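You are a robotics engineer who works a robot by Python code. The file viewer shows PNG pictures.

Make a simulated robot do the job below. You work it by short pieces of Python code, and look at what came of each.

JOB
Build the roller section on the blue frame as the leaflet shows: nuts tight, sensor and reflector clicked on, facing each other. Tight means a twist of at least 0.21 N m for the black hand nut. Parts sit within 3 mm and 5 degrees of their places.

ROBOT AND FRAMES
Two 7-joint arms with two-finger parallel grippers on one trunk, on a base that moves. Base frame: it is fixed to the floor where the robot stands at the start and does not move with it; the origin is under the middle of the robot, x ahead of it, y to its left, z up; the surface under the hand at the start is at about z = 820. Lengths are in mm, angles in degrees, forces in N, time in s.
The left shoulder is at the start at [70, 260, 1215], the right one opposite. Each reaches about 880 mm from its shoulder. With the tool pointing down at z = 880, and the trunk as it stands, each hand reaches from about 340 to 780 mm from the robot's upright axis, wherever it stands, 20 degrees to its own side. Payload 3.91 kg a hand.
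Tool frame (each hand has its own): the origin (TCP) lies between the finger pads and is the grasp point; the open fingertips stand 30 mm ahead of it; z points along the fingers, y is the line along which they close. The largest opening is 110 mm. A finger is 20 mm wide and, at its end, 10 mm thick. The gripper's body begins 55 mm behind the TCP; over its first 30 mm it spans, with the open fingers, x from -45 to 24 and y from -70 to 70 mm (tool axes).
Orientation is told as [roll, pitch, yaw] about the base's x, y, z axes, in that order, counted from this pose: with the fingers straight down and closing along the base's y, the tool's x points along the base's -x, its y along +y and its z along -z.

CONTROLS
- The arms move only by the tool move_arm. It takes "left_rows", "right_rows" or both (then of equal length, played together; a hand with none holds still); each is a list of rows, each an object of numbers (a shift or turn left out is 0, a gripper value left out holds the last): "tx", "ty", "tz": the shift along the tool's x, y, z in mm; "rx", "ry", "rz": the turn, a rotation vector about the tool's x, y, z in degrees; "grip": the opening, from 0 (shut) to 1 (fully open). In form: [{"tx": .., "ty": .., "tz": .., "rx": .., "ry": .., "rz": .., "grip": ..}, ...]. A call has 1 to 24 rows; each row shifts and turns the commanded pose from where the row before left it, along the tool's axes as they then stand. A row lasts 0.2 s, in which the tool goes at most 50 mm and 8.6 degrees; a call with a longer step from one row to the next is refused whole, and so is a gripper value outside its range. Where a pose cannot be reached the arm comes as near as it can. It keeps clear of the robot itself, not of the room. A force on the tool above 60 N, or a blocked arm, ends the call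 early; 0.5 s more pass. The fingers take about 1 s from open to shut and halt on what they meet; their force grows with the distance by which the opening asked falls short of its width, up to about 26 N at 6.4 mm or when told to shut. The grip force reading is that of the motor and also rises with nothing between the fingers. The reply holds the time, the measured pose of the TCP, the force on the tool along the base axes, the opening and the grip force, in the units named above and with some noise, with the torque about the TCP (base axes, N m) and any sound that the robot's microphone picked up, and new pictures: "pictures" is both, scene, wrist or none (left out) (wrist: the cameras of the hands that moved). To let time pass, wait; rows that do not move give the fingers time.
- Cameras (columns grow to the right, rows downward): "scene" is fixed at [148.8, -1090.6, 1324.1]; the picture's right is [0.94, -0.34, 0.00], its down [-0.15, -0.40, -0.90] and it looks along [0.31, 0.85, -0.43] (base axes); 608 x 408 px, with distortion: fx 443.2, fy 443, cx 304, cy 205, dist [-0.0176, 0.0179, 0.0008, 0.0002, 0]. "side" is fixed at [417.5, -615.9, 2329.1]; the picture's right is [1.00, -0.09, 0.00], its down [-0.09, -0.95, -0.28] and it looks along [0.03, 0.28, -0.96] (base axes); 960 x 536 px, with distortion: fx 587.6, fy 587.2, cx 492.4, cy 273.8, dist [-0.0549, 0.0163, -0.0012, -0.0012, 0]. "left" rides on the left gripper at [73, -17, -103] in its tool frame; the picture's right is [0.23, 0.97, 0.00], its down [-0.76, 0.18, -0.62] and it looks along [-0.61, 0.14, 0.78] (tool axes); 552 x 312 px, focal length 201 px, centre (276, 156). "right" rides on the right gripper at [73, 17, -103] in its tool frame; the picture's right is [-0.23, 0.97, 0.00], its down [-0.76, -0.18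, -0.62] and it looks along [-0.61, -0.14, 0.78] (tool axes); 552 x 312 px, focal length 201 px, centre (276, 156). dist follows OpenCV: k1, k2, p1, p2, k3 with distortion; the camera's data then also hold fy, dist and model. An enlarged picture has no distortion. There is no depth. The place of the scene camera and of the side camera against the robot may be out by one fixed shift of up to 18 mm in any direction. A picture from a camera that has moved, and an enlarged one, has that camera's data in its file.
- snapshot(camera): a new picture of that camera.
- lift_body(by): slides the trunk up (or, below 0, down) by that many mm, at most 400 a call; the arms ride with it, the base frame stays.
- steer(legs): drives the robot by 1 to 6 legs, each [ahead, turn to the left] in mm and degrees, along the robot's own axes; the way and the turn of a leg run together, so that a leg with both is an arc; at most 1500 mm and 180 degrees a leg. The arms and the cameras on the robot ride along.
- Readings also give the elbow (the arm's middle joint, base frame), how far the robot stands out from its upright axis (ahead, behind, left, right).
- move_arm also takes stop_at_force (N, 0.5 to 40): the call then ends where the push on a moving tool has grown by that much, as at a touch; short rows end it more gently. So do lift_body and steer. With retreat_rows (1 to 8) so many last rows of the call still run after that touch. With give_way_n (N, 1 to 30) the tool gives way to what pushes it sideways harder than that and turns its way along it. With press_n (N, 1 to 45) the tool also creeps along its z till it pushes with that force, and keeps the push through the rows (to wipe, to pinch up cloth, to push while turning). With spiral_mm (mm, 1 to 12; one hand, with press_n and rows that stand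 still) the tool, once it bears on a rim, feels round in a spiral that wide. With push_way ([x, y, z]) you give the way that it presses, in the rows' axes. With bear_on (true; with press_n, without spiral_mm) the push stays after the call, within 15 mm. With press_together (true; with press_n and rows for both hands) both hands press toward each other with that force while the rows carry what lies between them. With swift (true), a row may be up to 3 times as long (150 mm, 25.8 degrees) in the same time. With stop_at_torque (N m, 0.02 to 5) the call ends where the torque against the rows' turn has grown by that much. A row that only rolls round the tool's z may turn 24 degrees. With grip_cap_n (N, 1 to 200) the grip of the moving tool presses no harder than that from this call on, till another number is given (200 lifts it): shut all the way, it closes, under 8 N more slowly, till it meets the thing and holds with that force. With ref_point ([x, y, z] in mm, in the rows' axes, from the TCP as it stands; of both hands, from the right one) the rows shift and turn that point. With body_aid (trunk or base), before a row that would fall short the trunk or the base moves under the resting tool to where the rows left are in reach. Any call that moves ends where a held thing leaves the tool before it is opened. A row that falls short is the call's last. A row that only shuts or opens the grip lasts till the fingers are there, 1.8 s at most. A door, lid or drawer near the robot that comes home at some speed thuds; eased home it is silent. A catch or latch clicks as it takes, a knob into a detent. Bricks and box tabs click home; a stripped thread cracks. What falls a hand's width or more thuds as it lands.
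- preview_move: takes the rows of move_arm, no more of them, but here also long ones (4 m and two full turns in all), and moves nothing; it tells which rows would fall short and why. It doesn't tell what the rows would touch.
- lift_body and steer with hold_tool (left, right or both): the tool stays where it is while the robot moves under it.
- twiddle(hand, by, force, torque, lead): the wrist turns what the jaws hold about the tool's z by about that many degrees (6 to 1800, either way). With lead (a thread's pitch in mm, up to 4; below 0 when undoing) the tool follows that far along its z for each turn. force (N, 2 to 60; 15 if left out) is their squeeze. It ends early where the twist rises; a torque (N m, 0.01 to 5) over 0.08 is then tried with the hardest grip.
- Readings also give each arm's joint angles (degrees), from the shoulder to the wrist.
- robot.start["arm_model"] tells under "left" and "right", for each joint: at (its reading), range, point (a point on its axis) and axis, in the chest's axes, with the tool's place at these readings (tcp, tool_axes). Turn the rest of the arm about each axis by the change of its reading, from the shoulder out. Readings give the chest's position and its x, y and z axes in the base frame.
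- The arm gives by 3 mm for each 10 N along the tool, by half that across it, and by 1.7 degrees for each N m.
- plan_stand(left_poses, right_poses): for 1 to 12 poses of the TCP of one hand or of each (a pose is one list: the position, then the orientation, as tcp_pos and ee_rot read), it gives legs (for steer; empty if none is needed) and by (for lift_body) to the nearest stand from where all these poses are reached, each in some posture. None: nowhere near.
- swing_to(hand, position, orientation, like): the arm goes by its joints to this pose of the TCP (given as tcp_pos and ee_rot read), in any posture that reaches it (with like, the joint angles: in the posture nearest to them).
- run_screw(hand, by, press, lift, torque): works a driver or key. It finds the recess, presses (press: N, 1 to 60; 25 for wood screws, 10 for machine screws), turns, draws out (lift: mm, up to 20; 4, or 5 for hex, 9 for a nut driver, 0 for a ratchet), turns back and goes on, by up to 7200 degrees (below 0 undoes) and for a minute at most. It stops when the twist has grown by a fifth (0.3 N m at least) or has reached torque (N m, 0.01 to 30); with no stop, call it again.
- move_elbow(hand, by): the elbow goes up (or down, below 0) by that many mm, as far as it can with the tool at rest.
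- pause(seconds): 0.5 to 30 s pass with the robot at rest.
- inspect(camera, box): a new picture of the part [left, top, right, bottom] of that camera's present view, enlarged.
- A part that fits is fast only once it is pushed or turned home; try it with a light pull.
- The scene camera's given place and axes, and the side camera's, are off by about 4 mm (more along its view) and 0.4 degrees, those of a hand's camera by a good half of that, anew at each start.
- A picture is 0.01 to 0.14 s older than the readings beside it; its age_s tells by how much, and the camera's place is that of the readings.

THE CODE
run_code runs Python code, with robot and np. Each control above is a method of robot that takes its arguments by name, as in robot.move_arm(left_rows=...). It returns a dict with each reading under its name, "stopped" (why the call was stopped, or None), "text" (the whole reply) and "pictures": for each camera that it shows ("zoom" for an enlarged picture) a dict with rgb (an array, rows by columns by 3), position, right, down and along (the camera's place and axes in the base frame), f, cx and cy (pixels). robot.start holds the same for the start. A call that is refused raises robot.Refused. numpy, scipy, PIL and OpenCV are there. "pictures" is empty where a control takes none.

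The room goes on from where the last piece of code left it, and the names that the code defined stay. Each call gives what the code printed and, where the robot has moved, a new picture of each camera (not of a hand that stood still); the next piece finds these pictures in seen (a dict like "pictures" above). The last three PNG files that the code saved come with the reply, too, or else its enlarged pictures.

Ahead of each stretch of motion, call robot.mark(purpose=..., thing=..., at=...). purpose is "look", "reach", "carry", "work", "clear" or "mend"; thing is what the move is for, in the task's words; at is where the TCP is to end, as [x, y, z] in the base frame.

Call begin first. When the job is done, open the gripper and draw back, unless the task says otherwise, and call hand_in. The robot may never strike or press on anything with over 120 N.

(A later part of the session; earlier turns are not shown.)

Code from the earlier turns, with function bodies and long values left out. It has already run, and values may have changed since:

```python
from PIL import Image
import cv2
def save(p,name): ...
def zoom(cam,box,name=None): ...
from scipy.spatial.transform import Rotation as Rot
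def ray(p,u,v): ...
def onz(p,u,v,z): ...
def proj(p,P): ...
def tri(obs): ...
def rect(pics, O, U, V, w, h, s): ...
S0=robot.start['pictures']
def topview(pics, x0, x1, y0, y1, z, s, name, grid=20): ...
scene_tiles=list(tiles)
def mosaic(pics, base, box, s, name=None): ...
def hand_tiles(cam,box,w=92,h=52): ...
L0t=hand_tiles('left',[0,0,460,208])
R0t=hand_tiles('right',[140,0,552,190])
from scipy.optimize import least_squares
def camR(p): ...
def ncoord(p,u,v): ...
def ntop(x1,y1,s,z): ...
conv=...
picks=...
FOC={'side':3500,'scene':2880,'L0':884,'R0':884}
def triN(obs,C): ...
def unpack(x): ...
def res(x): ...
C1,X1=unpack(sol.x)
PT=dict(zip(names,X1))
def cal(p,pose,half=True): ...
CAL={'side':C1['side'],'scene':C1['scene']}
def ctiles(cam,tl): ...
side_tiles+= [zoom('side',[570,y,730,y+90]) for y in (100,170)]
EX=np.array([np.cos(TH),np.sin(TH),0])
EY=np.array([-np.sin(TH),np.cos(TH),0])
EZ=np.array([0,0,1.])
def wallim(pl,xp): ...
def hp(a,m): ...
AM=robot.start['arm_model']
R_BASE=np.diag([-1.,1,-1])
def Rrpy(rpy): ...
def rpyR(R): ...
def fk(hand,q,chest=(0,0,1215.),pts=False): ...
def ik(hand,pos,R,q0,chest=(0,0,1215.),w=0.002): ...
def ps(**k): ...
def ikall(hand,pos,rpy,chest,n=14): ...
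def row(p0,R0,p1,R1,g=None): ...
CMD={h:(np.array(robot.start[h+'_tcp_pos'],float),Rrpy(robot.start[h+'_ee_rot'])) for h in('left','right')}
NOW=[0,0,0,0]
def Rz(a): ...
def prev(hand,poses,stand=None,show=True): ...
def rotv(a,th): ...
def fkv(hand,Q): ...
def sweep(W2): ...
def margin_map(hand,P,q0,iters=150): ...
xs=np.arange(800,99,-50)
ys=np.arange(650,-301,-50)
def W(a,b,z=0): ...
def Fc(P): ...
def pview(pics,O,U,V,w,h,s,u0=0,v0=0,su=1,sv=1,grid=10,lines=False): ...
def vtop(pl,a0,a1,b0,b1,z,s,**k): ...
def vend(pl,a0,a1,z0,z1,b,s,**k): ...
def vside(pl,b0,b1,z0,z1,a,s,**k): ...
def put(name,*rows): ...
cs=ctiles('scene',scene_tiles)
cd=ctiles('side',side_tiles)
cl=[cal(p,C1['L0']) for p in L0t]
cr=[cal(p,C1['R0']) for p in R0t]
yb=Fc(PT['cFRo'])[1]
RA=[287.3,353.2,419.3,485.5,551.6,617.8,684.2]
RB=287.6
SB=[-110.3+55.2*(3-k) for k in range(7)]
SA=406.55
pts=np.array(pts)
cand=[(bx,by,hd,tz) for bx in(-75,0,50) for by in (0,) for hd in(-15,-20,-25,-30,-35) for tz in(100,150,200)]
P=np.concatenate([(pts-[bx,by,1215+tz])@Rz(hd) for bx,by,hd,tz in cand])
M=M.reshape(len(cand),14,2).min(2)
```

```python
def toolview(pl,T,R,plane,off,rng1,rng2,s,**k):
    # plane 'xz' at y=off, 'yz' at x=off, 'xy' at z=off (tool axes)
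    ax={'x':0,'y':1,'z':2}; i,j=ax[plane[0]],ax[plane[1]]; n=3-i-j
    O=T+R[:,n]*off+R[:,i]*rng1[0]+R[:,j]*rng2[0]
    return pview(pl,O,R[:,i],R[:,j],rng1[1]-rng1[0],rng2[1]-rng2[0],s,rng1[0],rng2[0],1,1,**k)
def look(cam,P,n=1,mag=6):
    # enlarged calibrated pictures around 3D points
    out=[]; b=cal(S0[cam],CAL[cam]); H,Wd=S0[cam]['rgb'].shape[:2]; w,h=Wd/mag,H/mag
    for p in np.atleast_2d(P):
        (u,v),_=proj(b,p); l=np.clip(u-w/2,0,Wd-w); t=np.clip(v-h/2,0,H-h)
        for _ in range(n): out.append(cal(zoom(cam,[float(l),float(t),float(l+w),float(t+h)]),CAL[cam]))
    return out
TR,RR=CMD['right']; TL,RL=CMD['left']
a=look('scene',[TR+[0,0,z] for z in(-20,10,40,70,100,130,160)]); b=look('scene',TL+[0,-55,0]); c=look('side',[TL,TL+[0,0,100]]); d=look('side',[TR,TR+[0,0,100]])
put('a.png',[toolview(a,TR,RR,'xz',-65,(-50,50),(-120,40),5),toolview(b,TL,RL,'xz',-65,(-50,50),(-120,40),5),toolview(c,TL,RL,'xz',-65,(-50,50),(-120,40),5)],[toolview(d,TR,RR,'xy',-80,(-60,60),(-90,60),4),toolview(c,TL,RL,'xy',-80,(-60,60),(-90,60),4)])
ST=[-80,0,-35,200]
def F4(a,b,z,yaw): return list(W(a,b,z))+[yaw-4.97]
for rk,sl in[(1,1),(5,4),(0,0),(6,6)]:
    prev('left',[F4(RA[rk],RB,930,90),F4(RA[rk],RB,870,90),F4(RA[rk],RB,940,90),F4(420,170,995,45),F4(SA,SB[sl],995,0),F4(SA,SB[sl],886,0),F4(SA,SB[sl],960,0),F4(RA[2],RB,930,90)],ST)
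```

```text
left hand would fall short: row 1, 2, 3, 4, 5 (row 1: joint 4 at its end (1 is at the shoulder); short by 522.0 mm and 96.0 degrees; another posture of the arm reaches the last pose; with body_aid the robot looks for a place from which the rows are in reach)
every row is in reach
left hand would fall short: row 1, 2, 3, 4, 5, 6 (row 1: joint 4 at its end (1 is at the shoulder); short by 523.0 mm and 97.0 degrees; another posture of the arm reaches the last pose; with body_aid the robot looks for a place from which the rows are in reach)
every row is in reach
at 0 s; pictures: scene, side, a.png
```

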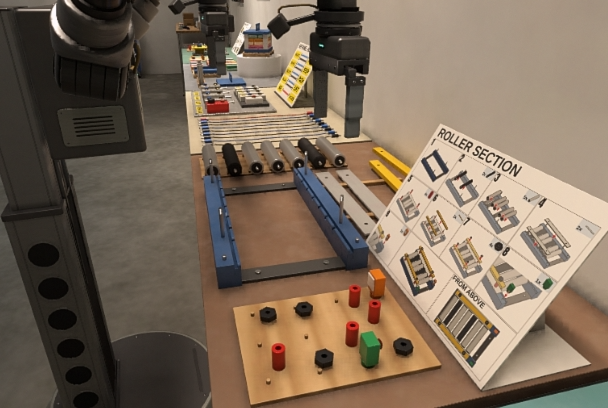

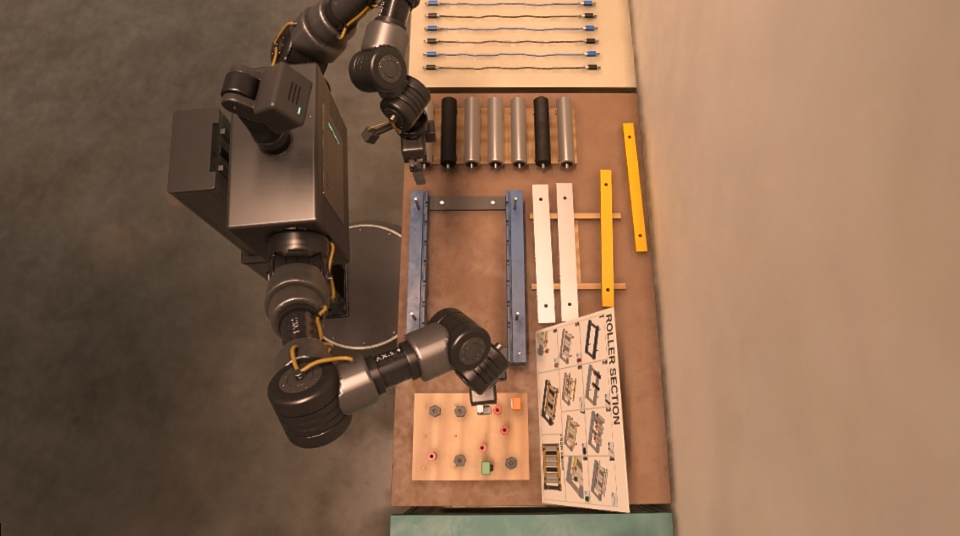

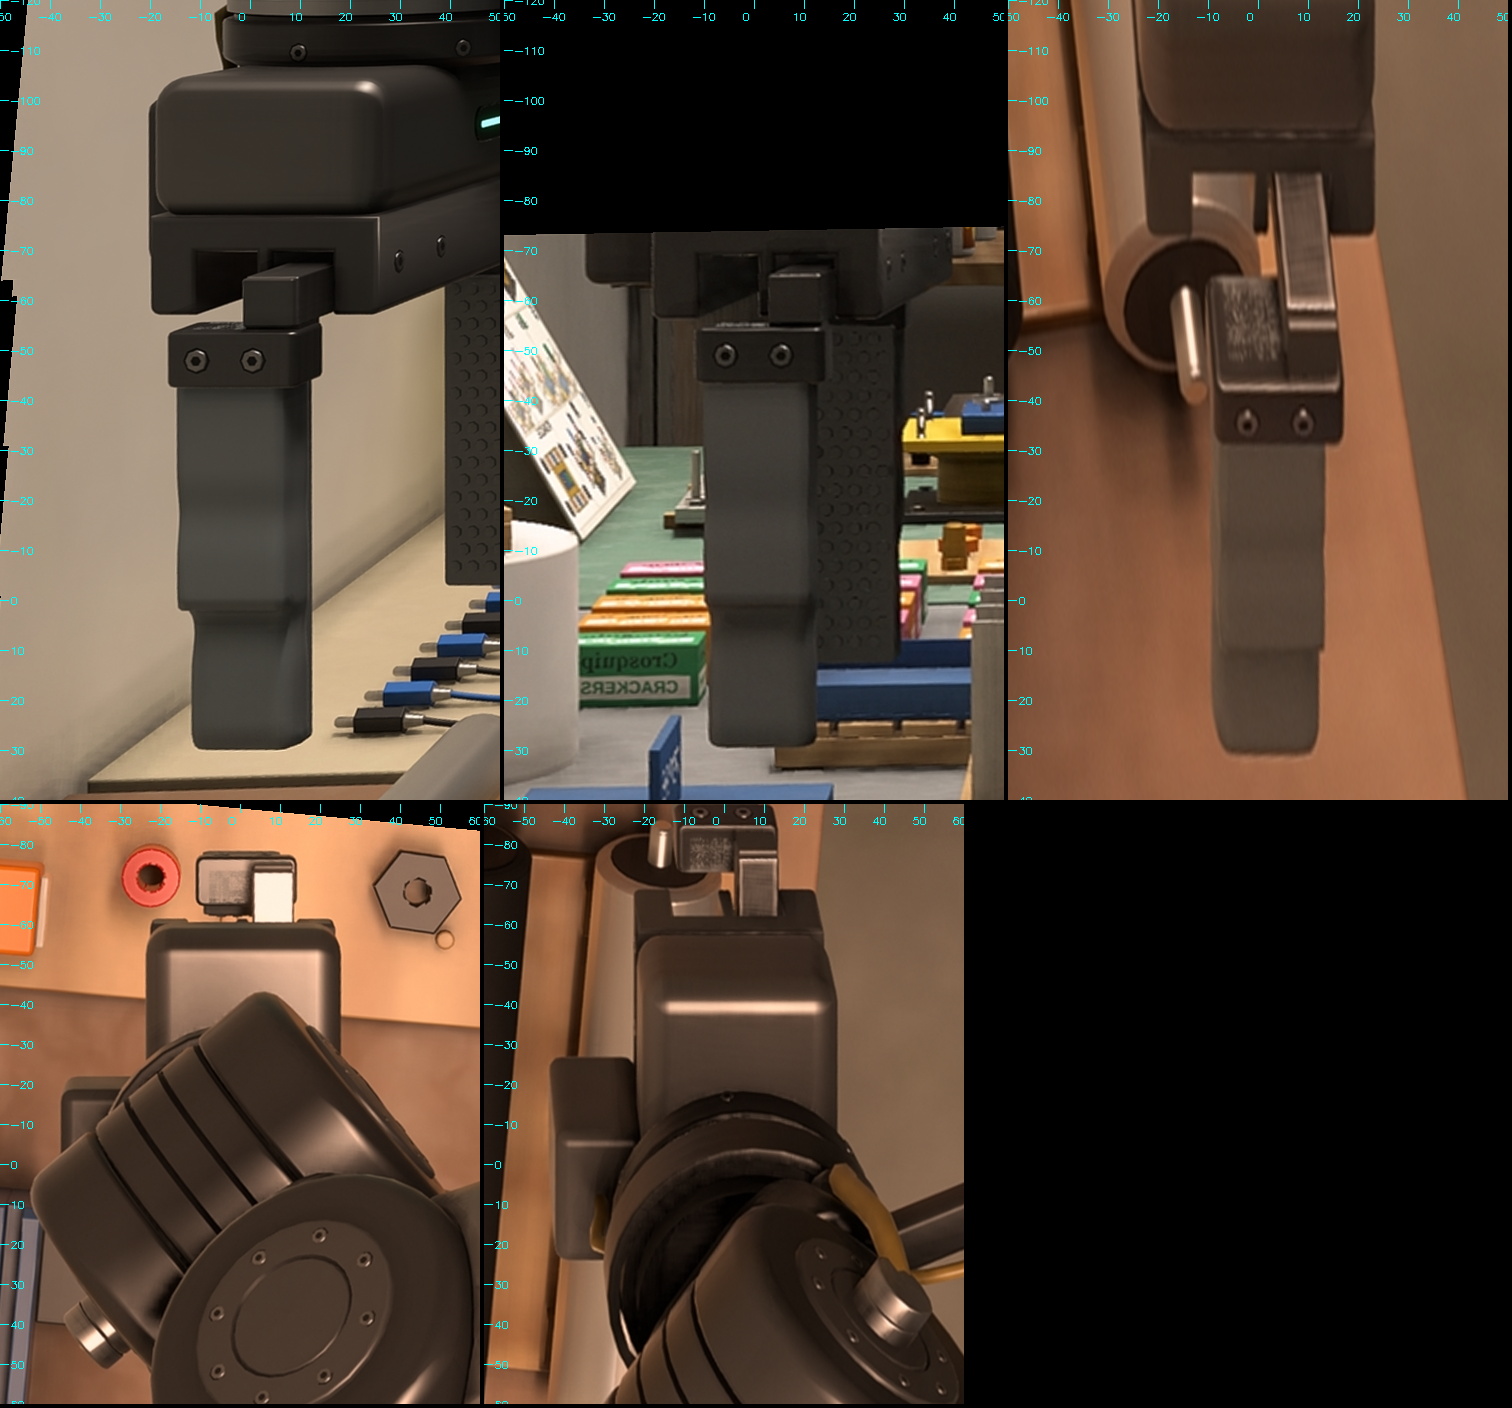

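```python
r=robot.snapshot(camera='left'); print(r.keys()); print(r['text'])
from scipy.spatial.transform import Slerp
def P6(a,b,z,yaw=0,g=None,r=0,R=None):
    # pose in the frame's axes; yaw counted from the frame; r: corner radius
    return dict(p=W(a,b,z),R=Rz(yaw-4.97)@R_BASE if R is None else R,g=g,r=r)
def curve(start,wps,g0):
    pts=[dict(p=start[0],R=start[1],g=g0,r=0)]+[dict(w) for w in wps]
    for i in range(1,len(pts)):
        if pts[i]['g'] is None: pts[i]['g']=pts[i-1]['g']
    def mix(A,B,t): return dict(p=A['p']+(B['p']-A['p'])*t,R=A['R']@Rot.from_rotvec(Rot.from_matrix(A['R'].T@B['R']).as_rotvec()*t).as_matrix(),g=A['g']+(B['g']-A['g'])*t)
    def ln(A,B): return max(np.linalg.norm(A['p']-B['p']),np.degrees(Rot.from_matrix(A['R'].T@B['R']).magnitude())*50/8.6,1e-6)
    out=[pts[0]]; cur=pts[0]
    for i in range(1,len(pts)):
        B=pts[i]
        if i<len(pts)-1 and B['r']>0:
            A,C=pts[i-1],pts[i+1]
            t1=min(B['r']/ln(A,B),.5 if A['r']>0 else .9); t2=min(B['r']/ln(B,C),.5 if C['r']>0 else .9)
            E=mix(B,A,t1);G=mix(B,C,t2)
            out+=[mix(cur,E,t) for t in np.linspace(0,1,12)[1:]]
            out+=[mix(mix(E,B,t),mix(B,G,t),t) for t in np.linspace(0,1,16)[1:]]; cur=G
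        else:
            out+=[mix(cur,B,t) for t in np.linspace(0,1,12)[1:]]; cur=B
    s=np.r_[0,np.cumsum([ln(out[i],out[i+1]) for i in range(len(out)-1)])]
    def at(x):
        i=min(np.searchsorted(s,x,'right')-1,len(s)-2); return mix(out[i],out[i+1],(x-s[i])/(s[i+1]-s[i]))
    return at,s[-1]
GRIP={'left':110.,'right':110.}
def plan(hand,wps,v=45,a0=14,a1=12,start=None):
    at,L=curve(start or CMD[hand],wps,GRIP[hand])
    for n in range(1,200):
        k=np.arange(n); st=np.minimum(v,np.minimum(a0*(k+1)*.9,a1*(n-k-.5)))
        if st.sum()>=L: break
    return [at(x) for x in np.cumsum(st)*L/st.sum()]
def torows(hand,poses,start=None,grip=True):
    p0,R0=start or CMD[hand]; rows=[]; g0=GRIP[hand]; chg=any(abs(q['g']-g0)>.01 for q in poses)
    for q in poses:
        rows.append(row(p0,R0,q['p'],q['R'],q['g'] if (chg and grip) else None)); p0,R0=q['p'],q['R']
    return rows
LAST={}
def yawF(R): return rpyR(Rz(4.97)@R)
def rep(r,hand):
    LAST['r']=r
    p=np.array(r[hand+'_tcp_pos']);R=Rrpy(r[hand+'_ee_rot'])
    print(hand,'t',r['time'],'at',Fc(p),'rot',yawF(R),'err',Fc(p-CMD[hand][0]),'F',r[hand+'_ft_force'],'M',r[hand+'_moment'],'w',r[hand+'_width'],r[hand+'_finger_force'],'q',r[hand+'_joint angles'],'chest z',r['chest position'][2])
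    if r['stopped']: print('STOPPED',r['stopped'])
    extra=[l for l in r['text'].split('\n') if l.split(':')[0] not in robot.start]
    if extra: print('  ',extra)
def go(hand,wps,v=45,a0=14,a1=12,check=True,**kw):
    poses=plan(hand,wps,v,a0,a1)
    assert len(poses)<=48,len(poses)
    if check and len(poses)<=24:
        t=robot.preview_move(**{hand+'_rows':torows(hand,poses)})['text']
        assert t.startswith('every row'),t
    for i in range(0,len(poses),24):
        ch=poses[i:i+24]
        r=robot.move_arm(**{hand+'_rows':torows(hand,ch)},**kw)
        CMD[hand]=(ch[-1]['p'],ch[-1]['R']); GRIP[hand]=ch[-1]['g']
        rep(r,hand)
        if r['stopped']:
            CMD[hand]=(np.array(r[hand+'_tcp_pos'],float),Rrpy(r[hand+'_ee_rot'])); break
    return r
def grip(hand,w,n=1,**kw):
    r=robot.move_arm(**{hand+'_rows':[dict(grip=w/110.)]*n},**kw); GRIP[hand]=w; rep(r,hand); return r
def mark(purpose,thing,w): robot.mark(purpose=purpose,thing=thing,at=[round(float(x),1) for x in (w['p'] if isinstance(w,dict) else w)])
def pv(hand,wps,stand=None,start=None,step=2):
    poses=plan(hand,wps,start=start); poses=poses[::-1][::max(step,int(np.ceil(len(poses)/23)))][::-1]
    if start is not None: poses=[dict(p=start[0],R=start[1])]+poses
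    return prev(hand,[list(q['p'])+list(rpyR(q['R'])) for q in poses],stand)
s0=(Rz(-35)@np.array([317,14,1186.])+[-80,0,0],Rz(-35)@R_BASE); print(Fc(s0[0]))
for k in (1,0):
    pv('left',[P6(380,120,1010,35,r=200),P6(RA[k],RB,950,90,r=50),P6(RA[k],RB,870,90),P6(RA[k],RB,945,90,r=40),P6(420,170,1000,50,r=100),P6(SA,SB[k],1000,0,r=60),P6(SA,SB[k],886,0)],ST,s0)
```

```text
dict_keys(['stopped', 'text', 'taken', 'pictures'])
taken
[ 201.75 -153.45 1186.  ]
every row is in reach
every row is in reach
at 0 s; pictures: scene, side
```

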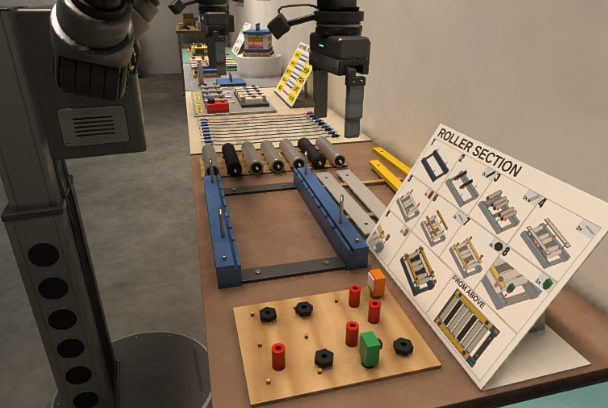

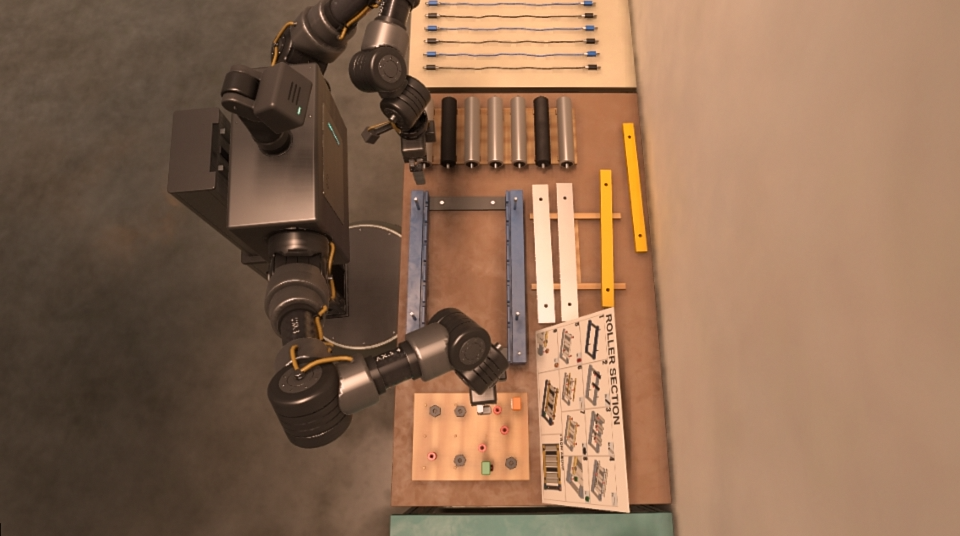

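```python
def sync(r,hands=('left','right')):
    for h in hands: CMD[h]=(np.array(r[h+'_tcp_pos'],float),Rrpy(r[h+'_ee_rot']))
    c=r['chest position']; ax=r['chest axes'][0]
    NOW[:]=[c[0],c[1],np.degrees(np.arctan2(ax[1],ax[0])),c[2]-1215]
    print('stand',np.round(NOW,1),r['robot x, y, heading'],r['stopped'])
mark('reach','black roller',P6(RA[1],RB,870))
r=robot.lift_body(by=200,hold_tool='both'); print(r['text'])
r=robot.steer(legs=[[-80,0],[0,-35]]); print(r['text']); sync(r)
```

```text
time: 3.4
left_tcp_pos: [315.9, 12.7, 1185.0]
left_ee_rot: [0.0, 0.0, 0.1]
left_ft_force: [-0.7, -0.8, -0.1]
left_moment: [0.01, 0.04, -0.04]
left_width: 109.7
left_finger_force: 0.0
left_joint angles: [109.4, -3.5, -100.8, 130.1, -68.5, 7.3, -136.8]
left_elbow: [425.3, 205.0, 1531.1]
right_tcp_pos: [413.2, -480.1, 1169.3]
right_ee_rot: [0.0, 0.0, 0.0]
right_ft_force: [0.2, 0.3, -0.2]
right_moment: [0.0, 0.01, 0.0]
right_width: 110.0
right_finger_force: 0.0
right_joint angles: [-39.0, 124.4, 15.5, 116.8, -53.3, 11.4, 137.1]
right_elbow: [233.3, -566.8, 1564.2]
trunk travel left (down, up): [-925.0, 15.0]
robot x, y, heading: [2.5, -1.4, 0.3]
stands out: [508.0, 284.0, 323.0, 652.0]
chest position: [0.3, -0.4, 1412.0]
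chest axes: [[1.0, 0.0, -0.0002], [0.0, 1.0, 0.0002], [0.0002, -0.0002, 1.0]]
time: 6.2
left_tcp_pos: [187.0, -165.9, 1185.7]
left_ee_rot: [0.0, -0.1, -34.0]
left_ft_force: [-0.2, -0.2, 0.3]
left_moment: [0.01, 0.01, -0.03]
left_width: 109.7
left_finger_force: 0.0
left_joint angles: [109.5, -3.5, -100.7, 130.1, -68.5, 7.5, -136.8]
left_elbow: [386.9, -65.6, 1532.6]
right_tcp_pos: [-9.3, -628.7, 1170.1]
right_ee_rot: [-0.1, 0.0, -34.0]
right_ft_force: [-0.2, 0.0, -0.7]
right_moment: [-0.02, -0.02, -0.03]
right_width: 110.0
right_finger_force: 0.1
right_joint angles: [-38.9, 124.4, 15.5, 117.0, -53.3, 11.3, 137.2]
right_elbow: [-206.1, -600.9, 1563.1]
trunk travel left (down, up): [-922.0, 18.0]
robot x, y, heading: [-85.0, 4.4, -34.3]
stands out: [508.0, 284.0, 323.0, 651.0]
chest position: [-83.8, 0.2, 1412.3]
chest axes: [[0.8295, -0.5586, 0.0001], [0.5586, 0.8295, 0.0], [-0.0001, 0.0, 1.0]]
stand [-83.8   0.2 -34.  197.3] [-85.0, 4.4, -34.3] None
at 6 s; pictures: scene, right, left, side
```

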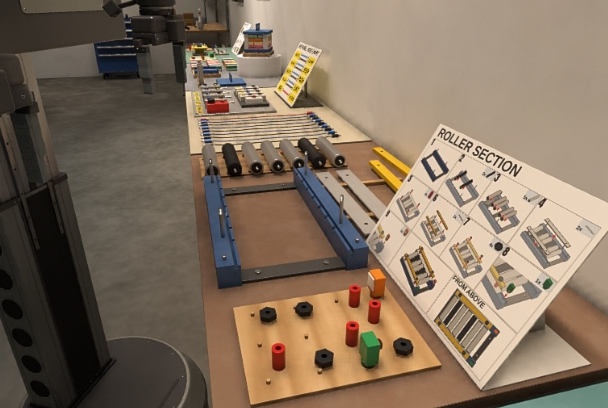

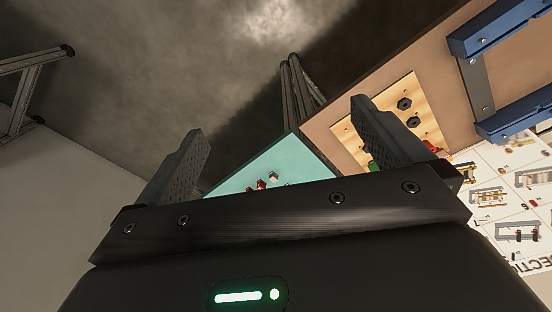

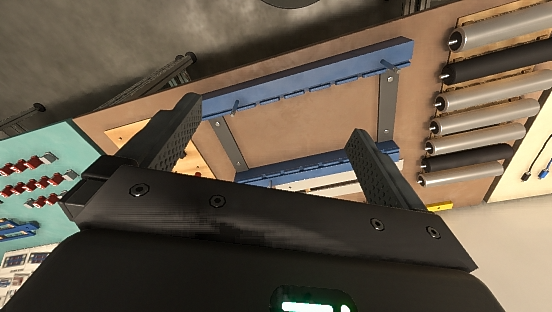

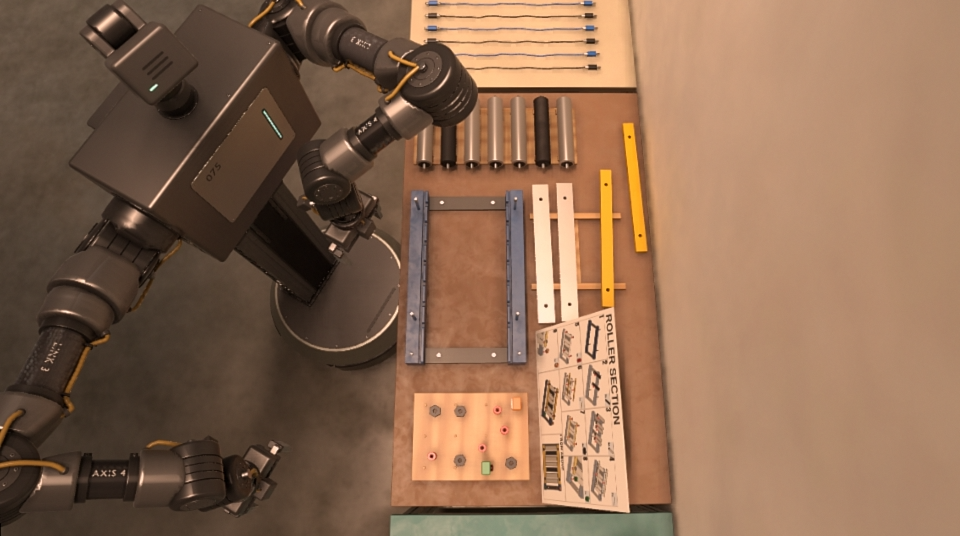

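```python
S1=dict(seen); RD1=r
L1t=hand_tiles('left',[90,0,552,200]); R1t=hand_tiles('right',[260,0,552,190])
L1=mosaic(L1t,S1['left'],[100,0,552,200],4,'l1.png'); R1=mosaic(R1t,S1['right'],[270,0,552,185],5,'r1.png')
side1=[zoom('side',[x,y,x+160,y+90]) for x in (385,500) for y in (85,150,215,280,345,410)]
cd1=ctiles('side',side1)
put('a.png',vtop(cd1,240,570,-660,-240,868.8,3.5,grid=20))
print(S1['left']['position'],S1['right']['position'])
```

```text
[ 117.6 -139.7 1288.7] [ -61.7 -572.  1272. ]
at 6 s; pictures: l1.png, r1.png, a.png
```

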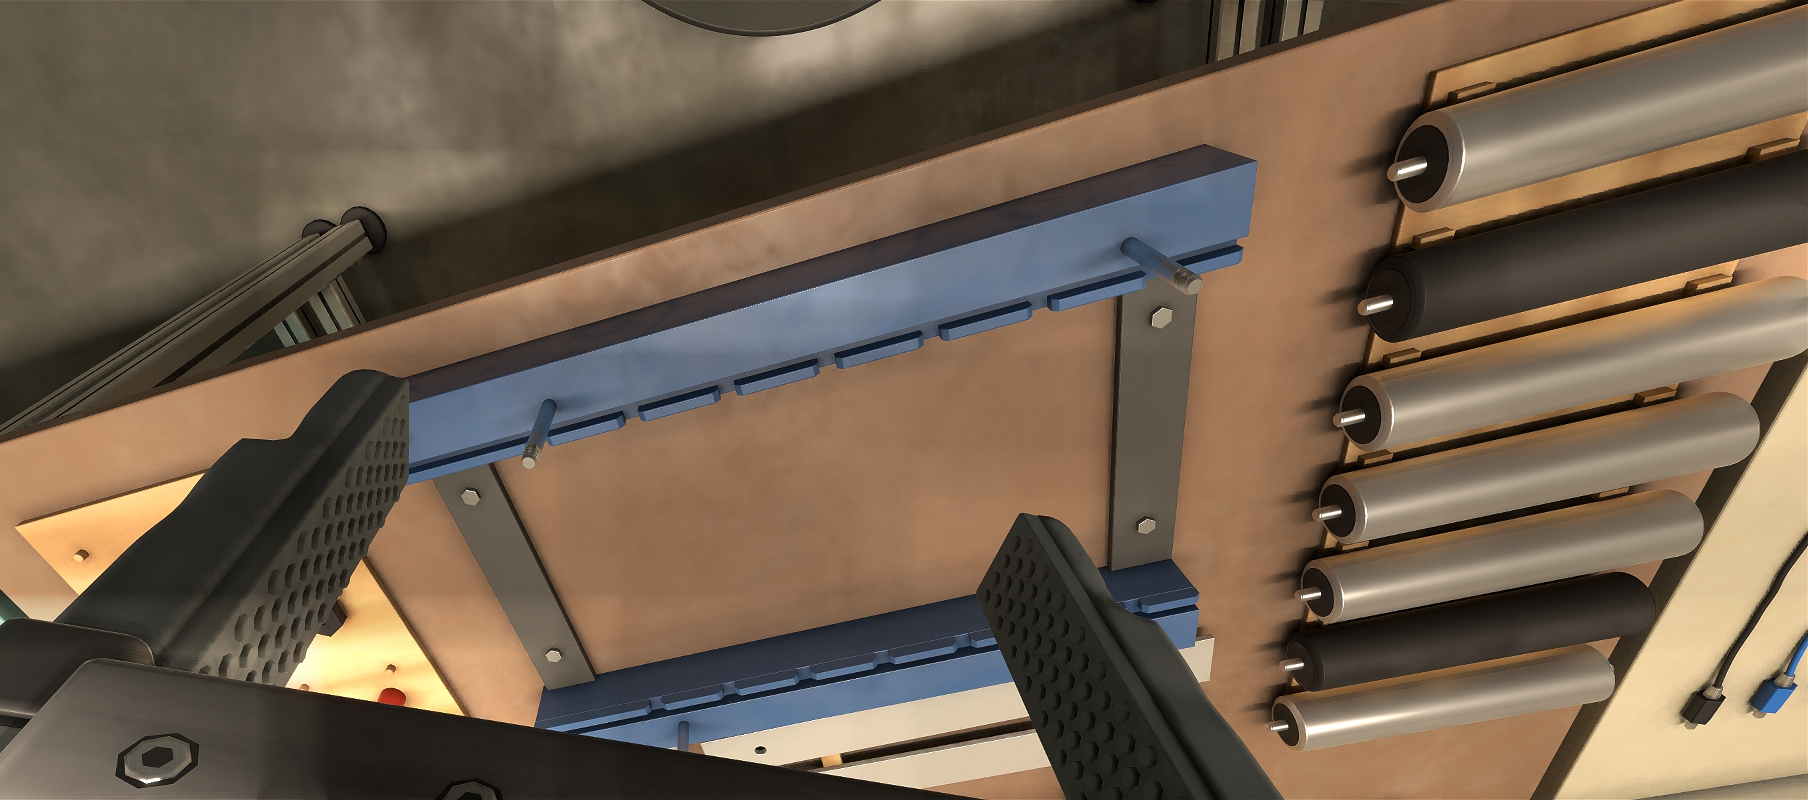

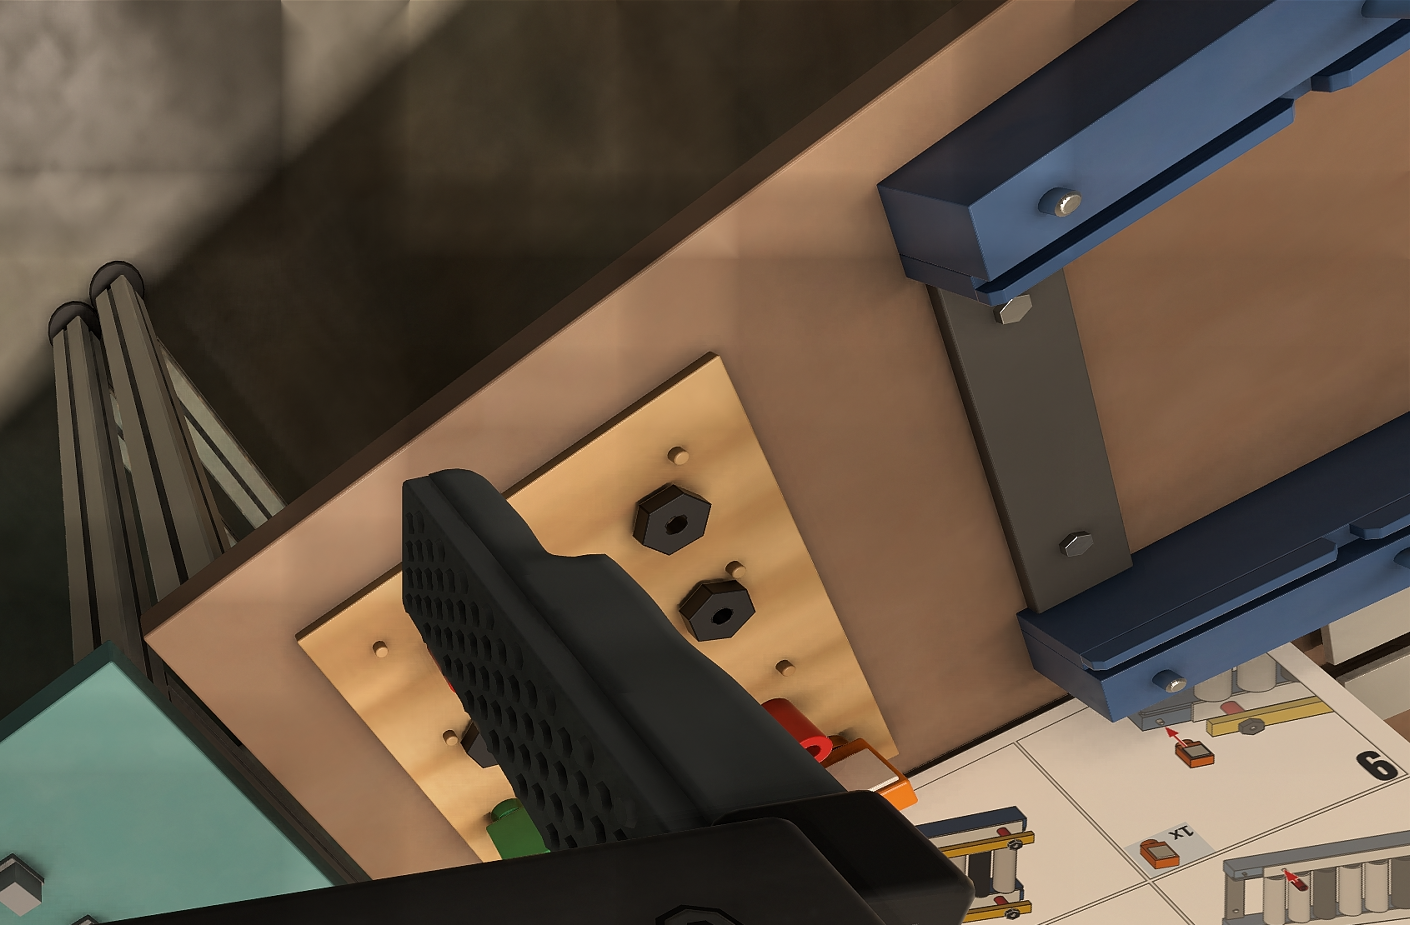

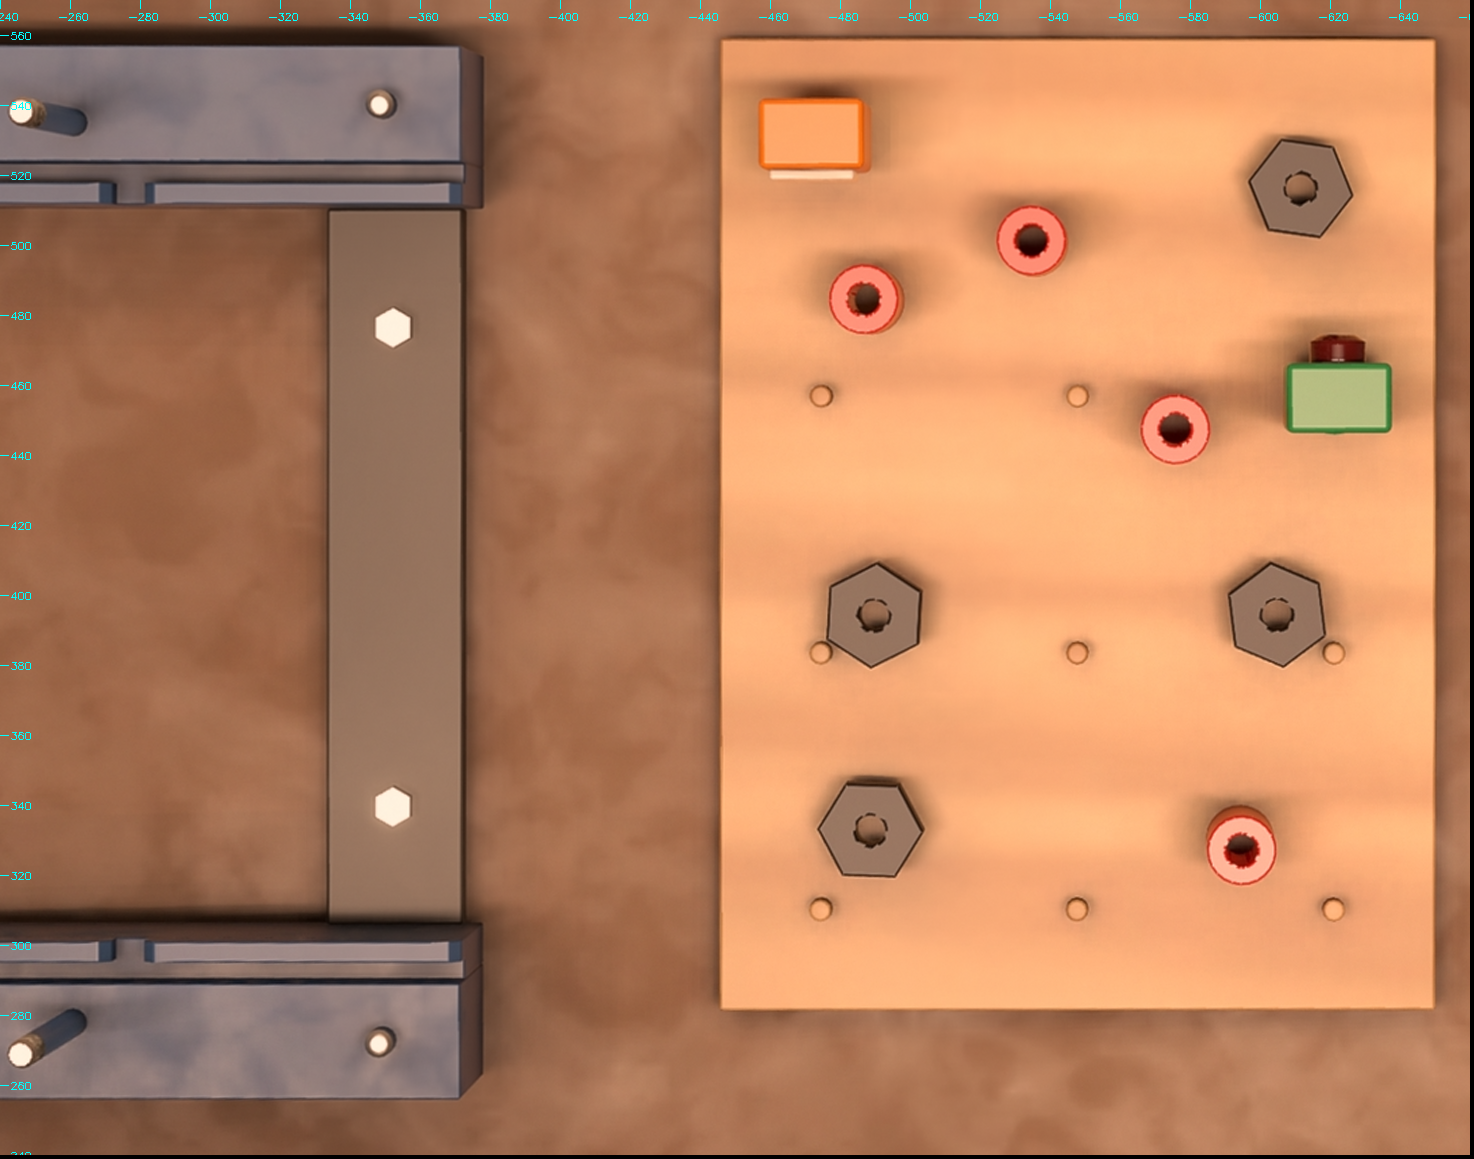

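```python
def ntopF(a1,b1,s,z):
    def f(u,v):
        o,R=C1['side']; q=R.T@(W(a1-v/s,b1-u/s,z)-o); return q[:2]/q[2]
    return f
conv['T3']=('side',ntopF(570,-240,3.5,868.8))
conv['L1']=('L1',lambda u,v:ncoord(L1,u,v)); conv['R1']=('R1',lambda u,v:ncoord(R1,u,v))
def add(view,**k):
    for n,uv in k.items(): picks.setdefault(n,{})[view]=uv
add('T3',bFR=(393,327.5),bNR=(393,806.5),pN=(379,1043))
add('M1',bNR=(442,918),pN=(221,818))
add('L1',bNL=(1162,317),bFL=(1147,526),bNR=(470,497),bFR=(553,656),sNL=(1193,285),sNR=(528,462),h1R=(760,750),cNLo=(1257,160),ax1=(1393,173),ax2=(1361,308),ax3=(1337,420),ax4=(1316,515),ax5=(1298,596),ax6=(1283,667),ax7=(1270,728))
add('R1',pN=(1067,204),pF=(1177,685),bFR=(1077,545),n1=(677,524),n2=(722,615),cFRo=(1114,722),sp1=(817,749))
VIEW={'L0':('left',S0['left']),'R0':('right',S0['right']),'L1':('left',S1['left']),'R1':('right',S1['right'])}
def BA():
    global PT,CAL,MOUNT,CV
    obs=[(n,conv[k][0],conv[k][1](*uv)) for n,d in picks.items() for k,uv in d.items()]
    nm=list(picks); vs=list(VIEW)
    base={k:(np.array(p['position'],float),camR(p)) for k,p in[('side',S0['side']),('scene',S0['scene'])]+[(k,v[1]) for k,v in VIEW.items()]}
    rv=lambda d:Rot.from_rotvec(np.radians(d)).as_matrix()
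    def un(x):
        C={};M={'left':x[15:21],'right':x[21:27]}
        for i,k in enumerate(('side','scene')):
            d=x[3+6*i:9+6*i]; C[k]=(base[k][0]+x[:3]+d[:3],rv(d[3:])@base[k][1])
        for i,k in enumerate(vs):
            d=x[27+6*i:33+6*i]; m=M[VIEW[k][0]]; o,R=base[k]; C[k]=(o+R@m[:3]+d[:3],rv(d[3:])@R@rv(m[3:]))
        return C,M,x[27+6*len(vs):].reshape(-1,3)
    def f(x):
        C,M,X=un(x); r=[]
        for m,c,n in obs:
            o,R=C[c]; q=R.T@(X[nm.index(m)]-o); r+=list((q[:2]/q[2]-n)*FOC.get(c,850)/.7)
        sg=np.r_[[10]*3,[3]*3,[.25]*3,[3]*3,[.25]*3,[1.5]*3,[.15]*3,[1.5]*3,[.15]*3,([.5]*3+[.05]*3)*len(vs)]
        return np.r_[r,x[:len(sg)]/sg]
    X0=np.array([triN([(c,n) for m,c,n in obs if m==k],base) for k in nm])
    s=least_squares(f,np.r_[np.zeros(27+6*len(vs)),X0.ravel()],loss='soft_l1',f_scale=2)
    CV,MOUNT,X=un(s.x); old=PT; PT=dict(zip(nm,X)); CAL={k:CV[k] for k in('side','scene')}
    print(s.x[:3]);print(s.x[3:27+6*len(vs)].reshape(-1,6))
    print('big',[(m,c,np.round(s.fun[2*i:2*i+2],1).tolist()) for i,(m,c,n) in enumerate(obs) if np.abs(s.fun[2*i:2*i+2]).max()>2.2])
    for k in('sFL','sNL','sFR','sNR','pF','pN','ax2','ax6','n1','n4','sp1','sp4','h1L','h1R'): print(k,Fc(PT[k]))
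BA()
```

```text
[-4.37 -0.73 -5.13]
[[ 0.43 -1.05 -3.    0.29 -0.3   0.02]
 [-0.82  0.98  2.41 -0.04 -0.35  0.39]
 [-1.88  0.09  1.83 -0.01 -0.06 -0.03]
 [-0.34  0.88 -1.01  0.04  0.03  0.03]
 [ 1.    0.18 -0.11  0.   -0.04 -0.06]
 [-0.34 -0.04 -0.19 -0.01  0.02  0.  ]
 [-0.83  0.04 -0.02  0.01  0.04  0.06]
 [ 0.27 -0.18  0.35 -0.   -0.02 -0.01]]
big [('sFL', 'L0', [0.3, 2.2]), ('sp1', 'R1', [-6.6, 2.3]), ('cFLo', 'scene', [-2.6, 0.5]), ('ax6', 'L0', [-2.2, 0.5]), ('ax7', 'L0', [-2.3, -1.0])]
sFL [535.82  38.68 937.14]
sNL [279.96  38.75 937.04]
sFR [ 535.4  -262.03  937.14]
sNR [ 279.54 -261.4   936.83]
pF [ 540.17 -350.1   879.3 ]
pN [ 274.63 -349.68  878.7 ]
ax2 [354.78 168.13 849.7 ]
ax6 [618.26 168.41 850.18]
n1 [ 331.69 -486.29  842.4 ]
n4 [ 517.59 -611.3   842.7 ]
sp1 [ 485.28 -485.65  863.72]
sp4 [ 327.61 -593.66  863.3 ]
h1L [609.73  79.74 837.91]
h1R [ 613.92 -220.2   837.91]
at 6 s; pictures: none, as the robot has not moved
```

```python
PT2=PT; CAL={'side':C1['side'],'scene':C1['scene']}
PT={k:triN([(conv[v][0],conv[v][1](*uv)) for v,uv in d.items() if conv[v][0] in C1],C1) for k,d in picks.items()}
print(Fc(PT['pN']),Fc(PT['pF']))
mark('reach','black roller',P6(RA[1],RB,870))
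r=go('left',[P6(380,120,1010,35,r=200,g=75),P6(RA[1],RB,960,90,r=50,g=58),P6(RA[1],RB,912,90)])
def rd(r,h): return np.array(r[h+'_tcp_pos'],float),Rrpy(r[h+'_ee_rot'])
T,R=CMD['left']
a=look('side',T); b=look('scene',T)
h=zoom('left',[150,40,400,200])
put('a.png',[a[0]['rgb'],b[0]['rgb']],[toolview(a,T,R,'yz',10,(-60,60),(-60,60),5),toolview(b,T,R,'yz',10,(-60,60),(-60,60),5)],h['rgb'])
```

```text
[ 273.16 -349.73  877.87] [ 539.79 -349.71  877.28]
left t 10.5 at [351.2  288.81 911.3 ] rot [ 0.2   0.   90.07] err [-2.    1.21 -0.7 ] F [0.1, -1.3, 0.5] M [-0.02, 0.01, -0.03] w 58.1 0.1 q [62.0, 76.9, -120.8, 117.5, -36.9, -28.9, -123.2] chest z 1412.8
   ["left joints allow a turn about the tool's z of: [50.0, -290.0]"]
at 10 s; pictures: scene, left, side, a.png
```

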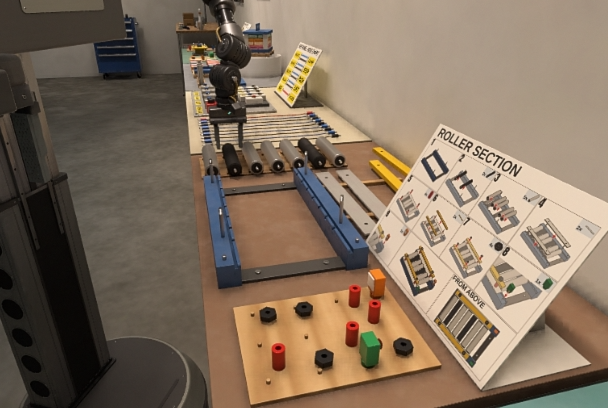

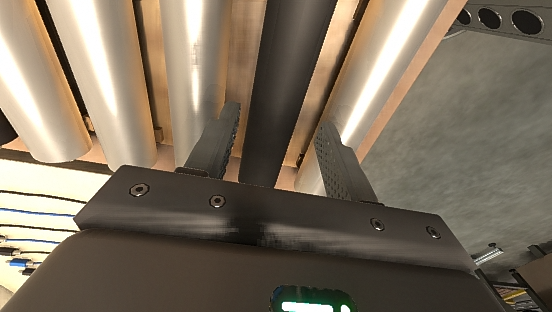

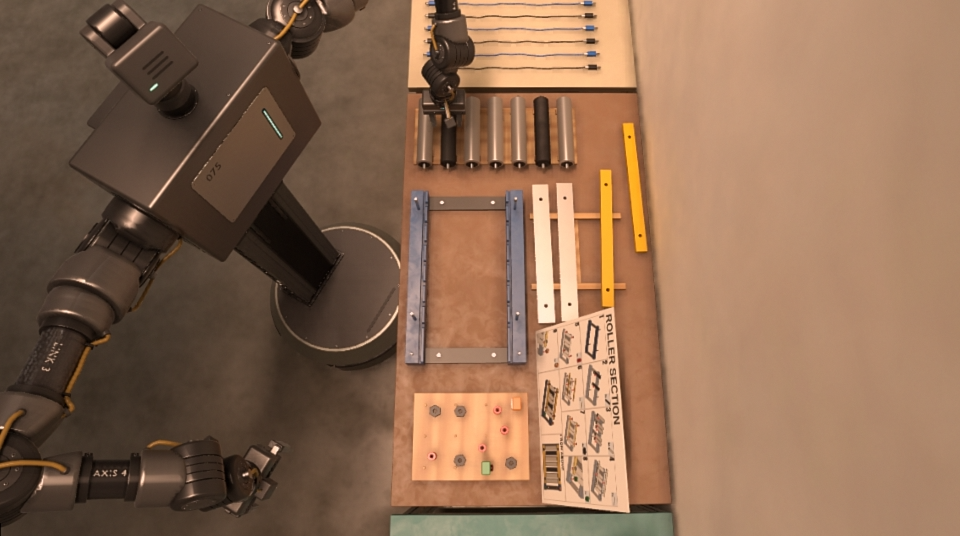

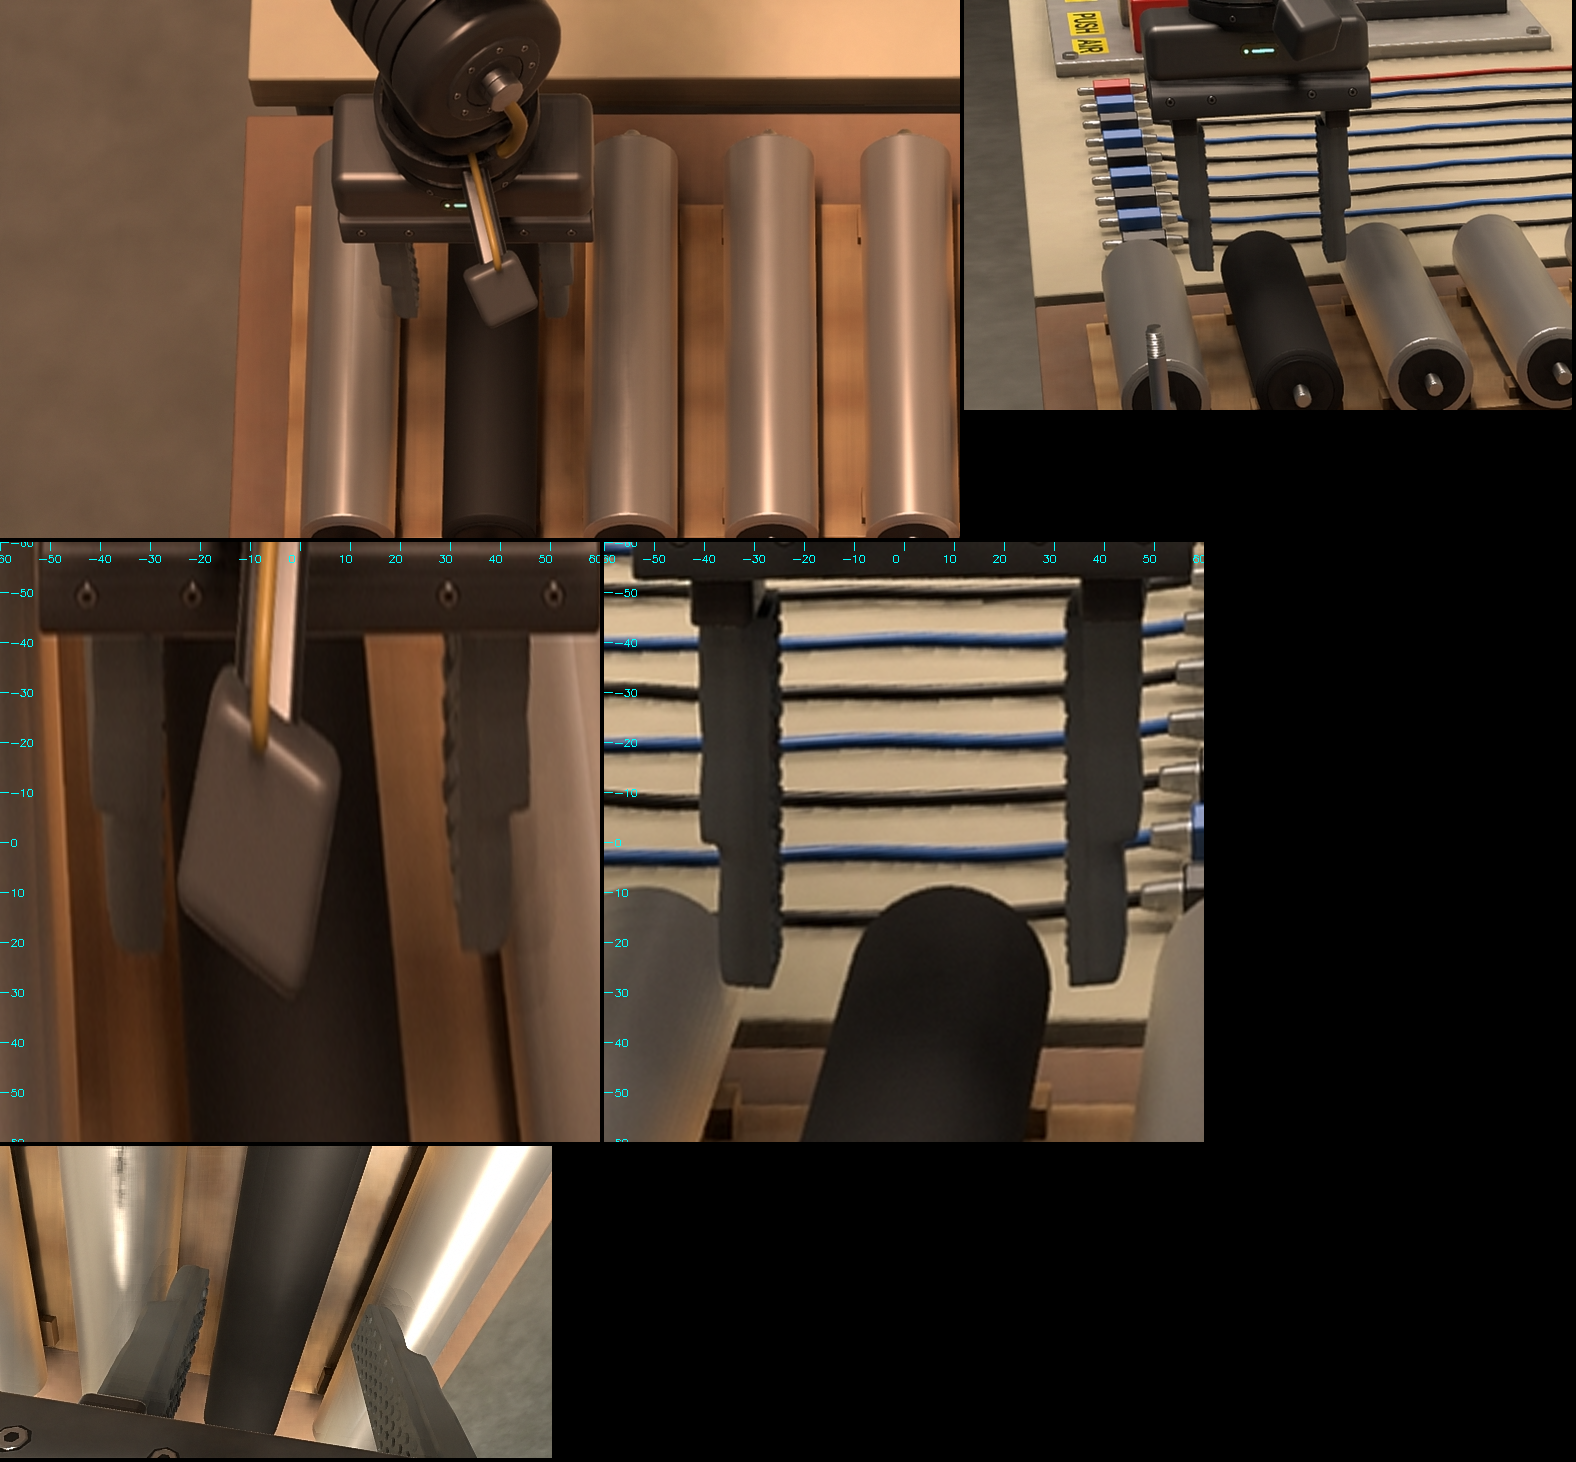

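```python
RD2=LAST['r']; T2_,R2_=rd(RD2,'left')
a2=look('side',T2_+[0,0,60],n=2); b2=look('scene',T2_+[0,0,50],n=2)
hl=hand_tiles('left',[120,170,450,250])
def calhand(p,hand):
    m=MOUNT[hand]; o=np.array(p['position'],float); R=camR(p); return cal(p,(o+R@m[:3],R@Rot.from_rotvec(np.radians(m[3:])).as_matrix()))
put('a.png',toolview(a2,T2_,R2_,'yz',24,(-70,70),(-90,-40),10),toolview(b2,T2_,R2_,'yz',24,(-70,70),(-90,-40),10),toolview([calhand(p,'left') for p in hl],T2_,R2_,'yz',24,(-70,70),(-90,-40),10))
for p in (S0['left'],S1['left'],hl[0]): print(p['position'])
for rr,p in((robot.start,S0['left']),(RD1,S1['left']),(RD2,hl[0])):
    T,R=rd(rr,'left'); print(R.T@(p['position']-T),(R.T@camR(p)).round(4).tolist())
for rr,p in((robot.start,S0['right']),(RD1,S1['right'])):
    T,R=rd(rr,'right'); print(R.T@(p['position']-T),(R.T@camR(p)).round(4).tolist())
```

```text
[ 241.9   -3.9 1287.9]
[ 117.6 -139.7 1288.7]
[ 385.7  183.5 1013.8]
[  75.03  -17.77 -101.7 ] [[0.227, -0.7602, -0.6087], [0.9739, 0.1783, 0.1405], [0.0017, -0.6247, 0.7809]]
[  72.01  -17.09 -103.13] [[0.2279, -0.762, -0.6062], [0.9737, 0.177, 0.1435], [-0.002, -0.6229, 0.7823]]
[  72.61  -16.71 -102.56] [[0.2258, -0.762, -0.6069], [0.9742, 0.1771, 0.1401], [0.0007, -0.6229, 0.7823]]
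[  72.5   16.3 -103.6] [[-0.2256, -0.7617, -0.6074], [0.9742, -0.1768, -0.1402], [-0.0006, -0.6233, 0.782]]
[  75.15   17.53 -101.93] [[-0.2269, -0.7618, -0.6068], [0.9739, -0.1794, -0.139], [-0.003, -0.6225, 0.7826]]
at 10 s; pictures: a.png
```

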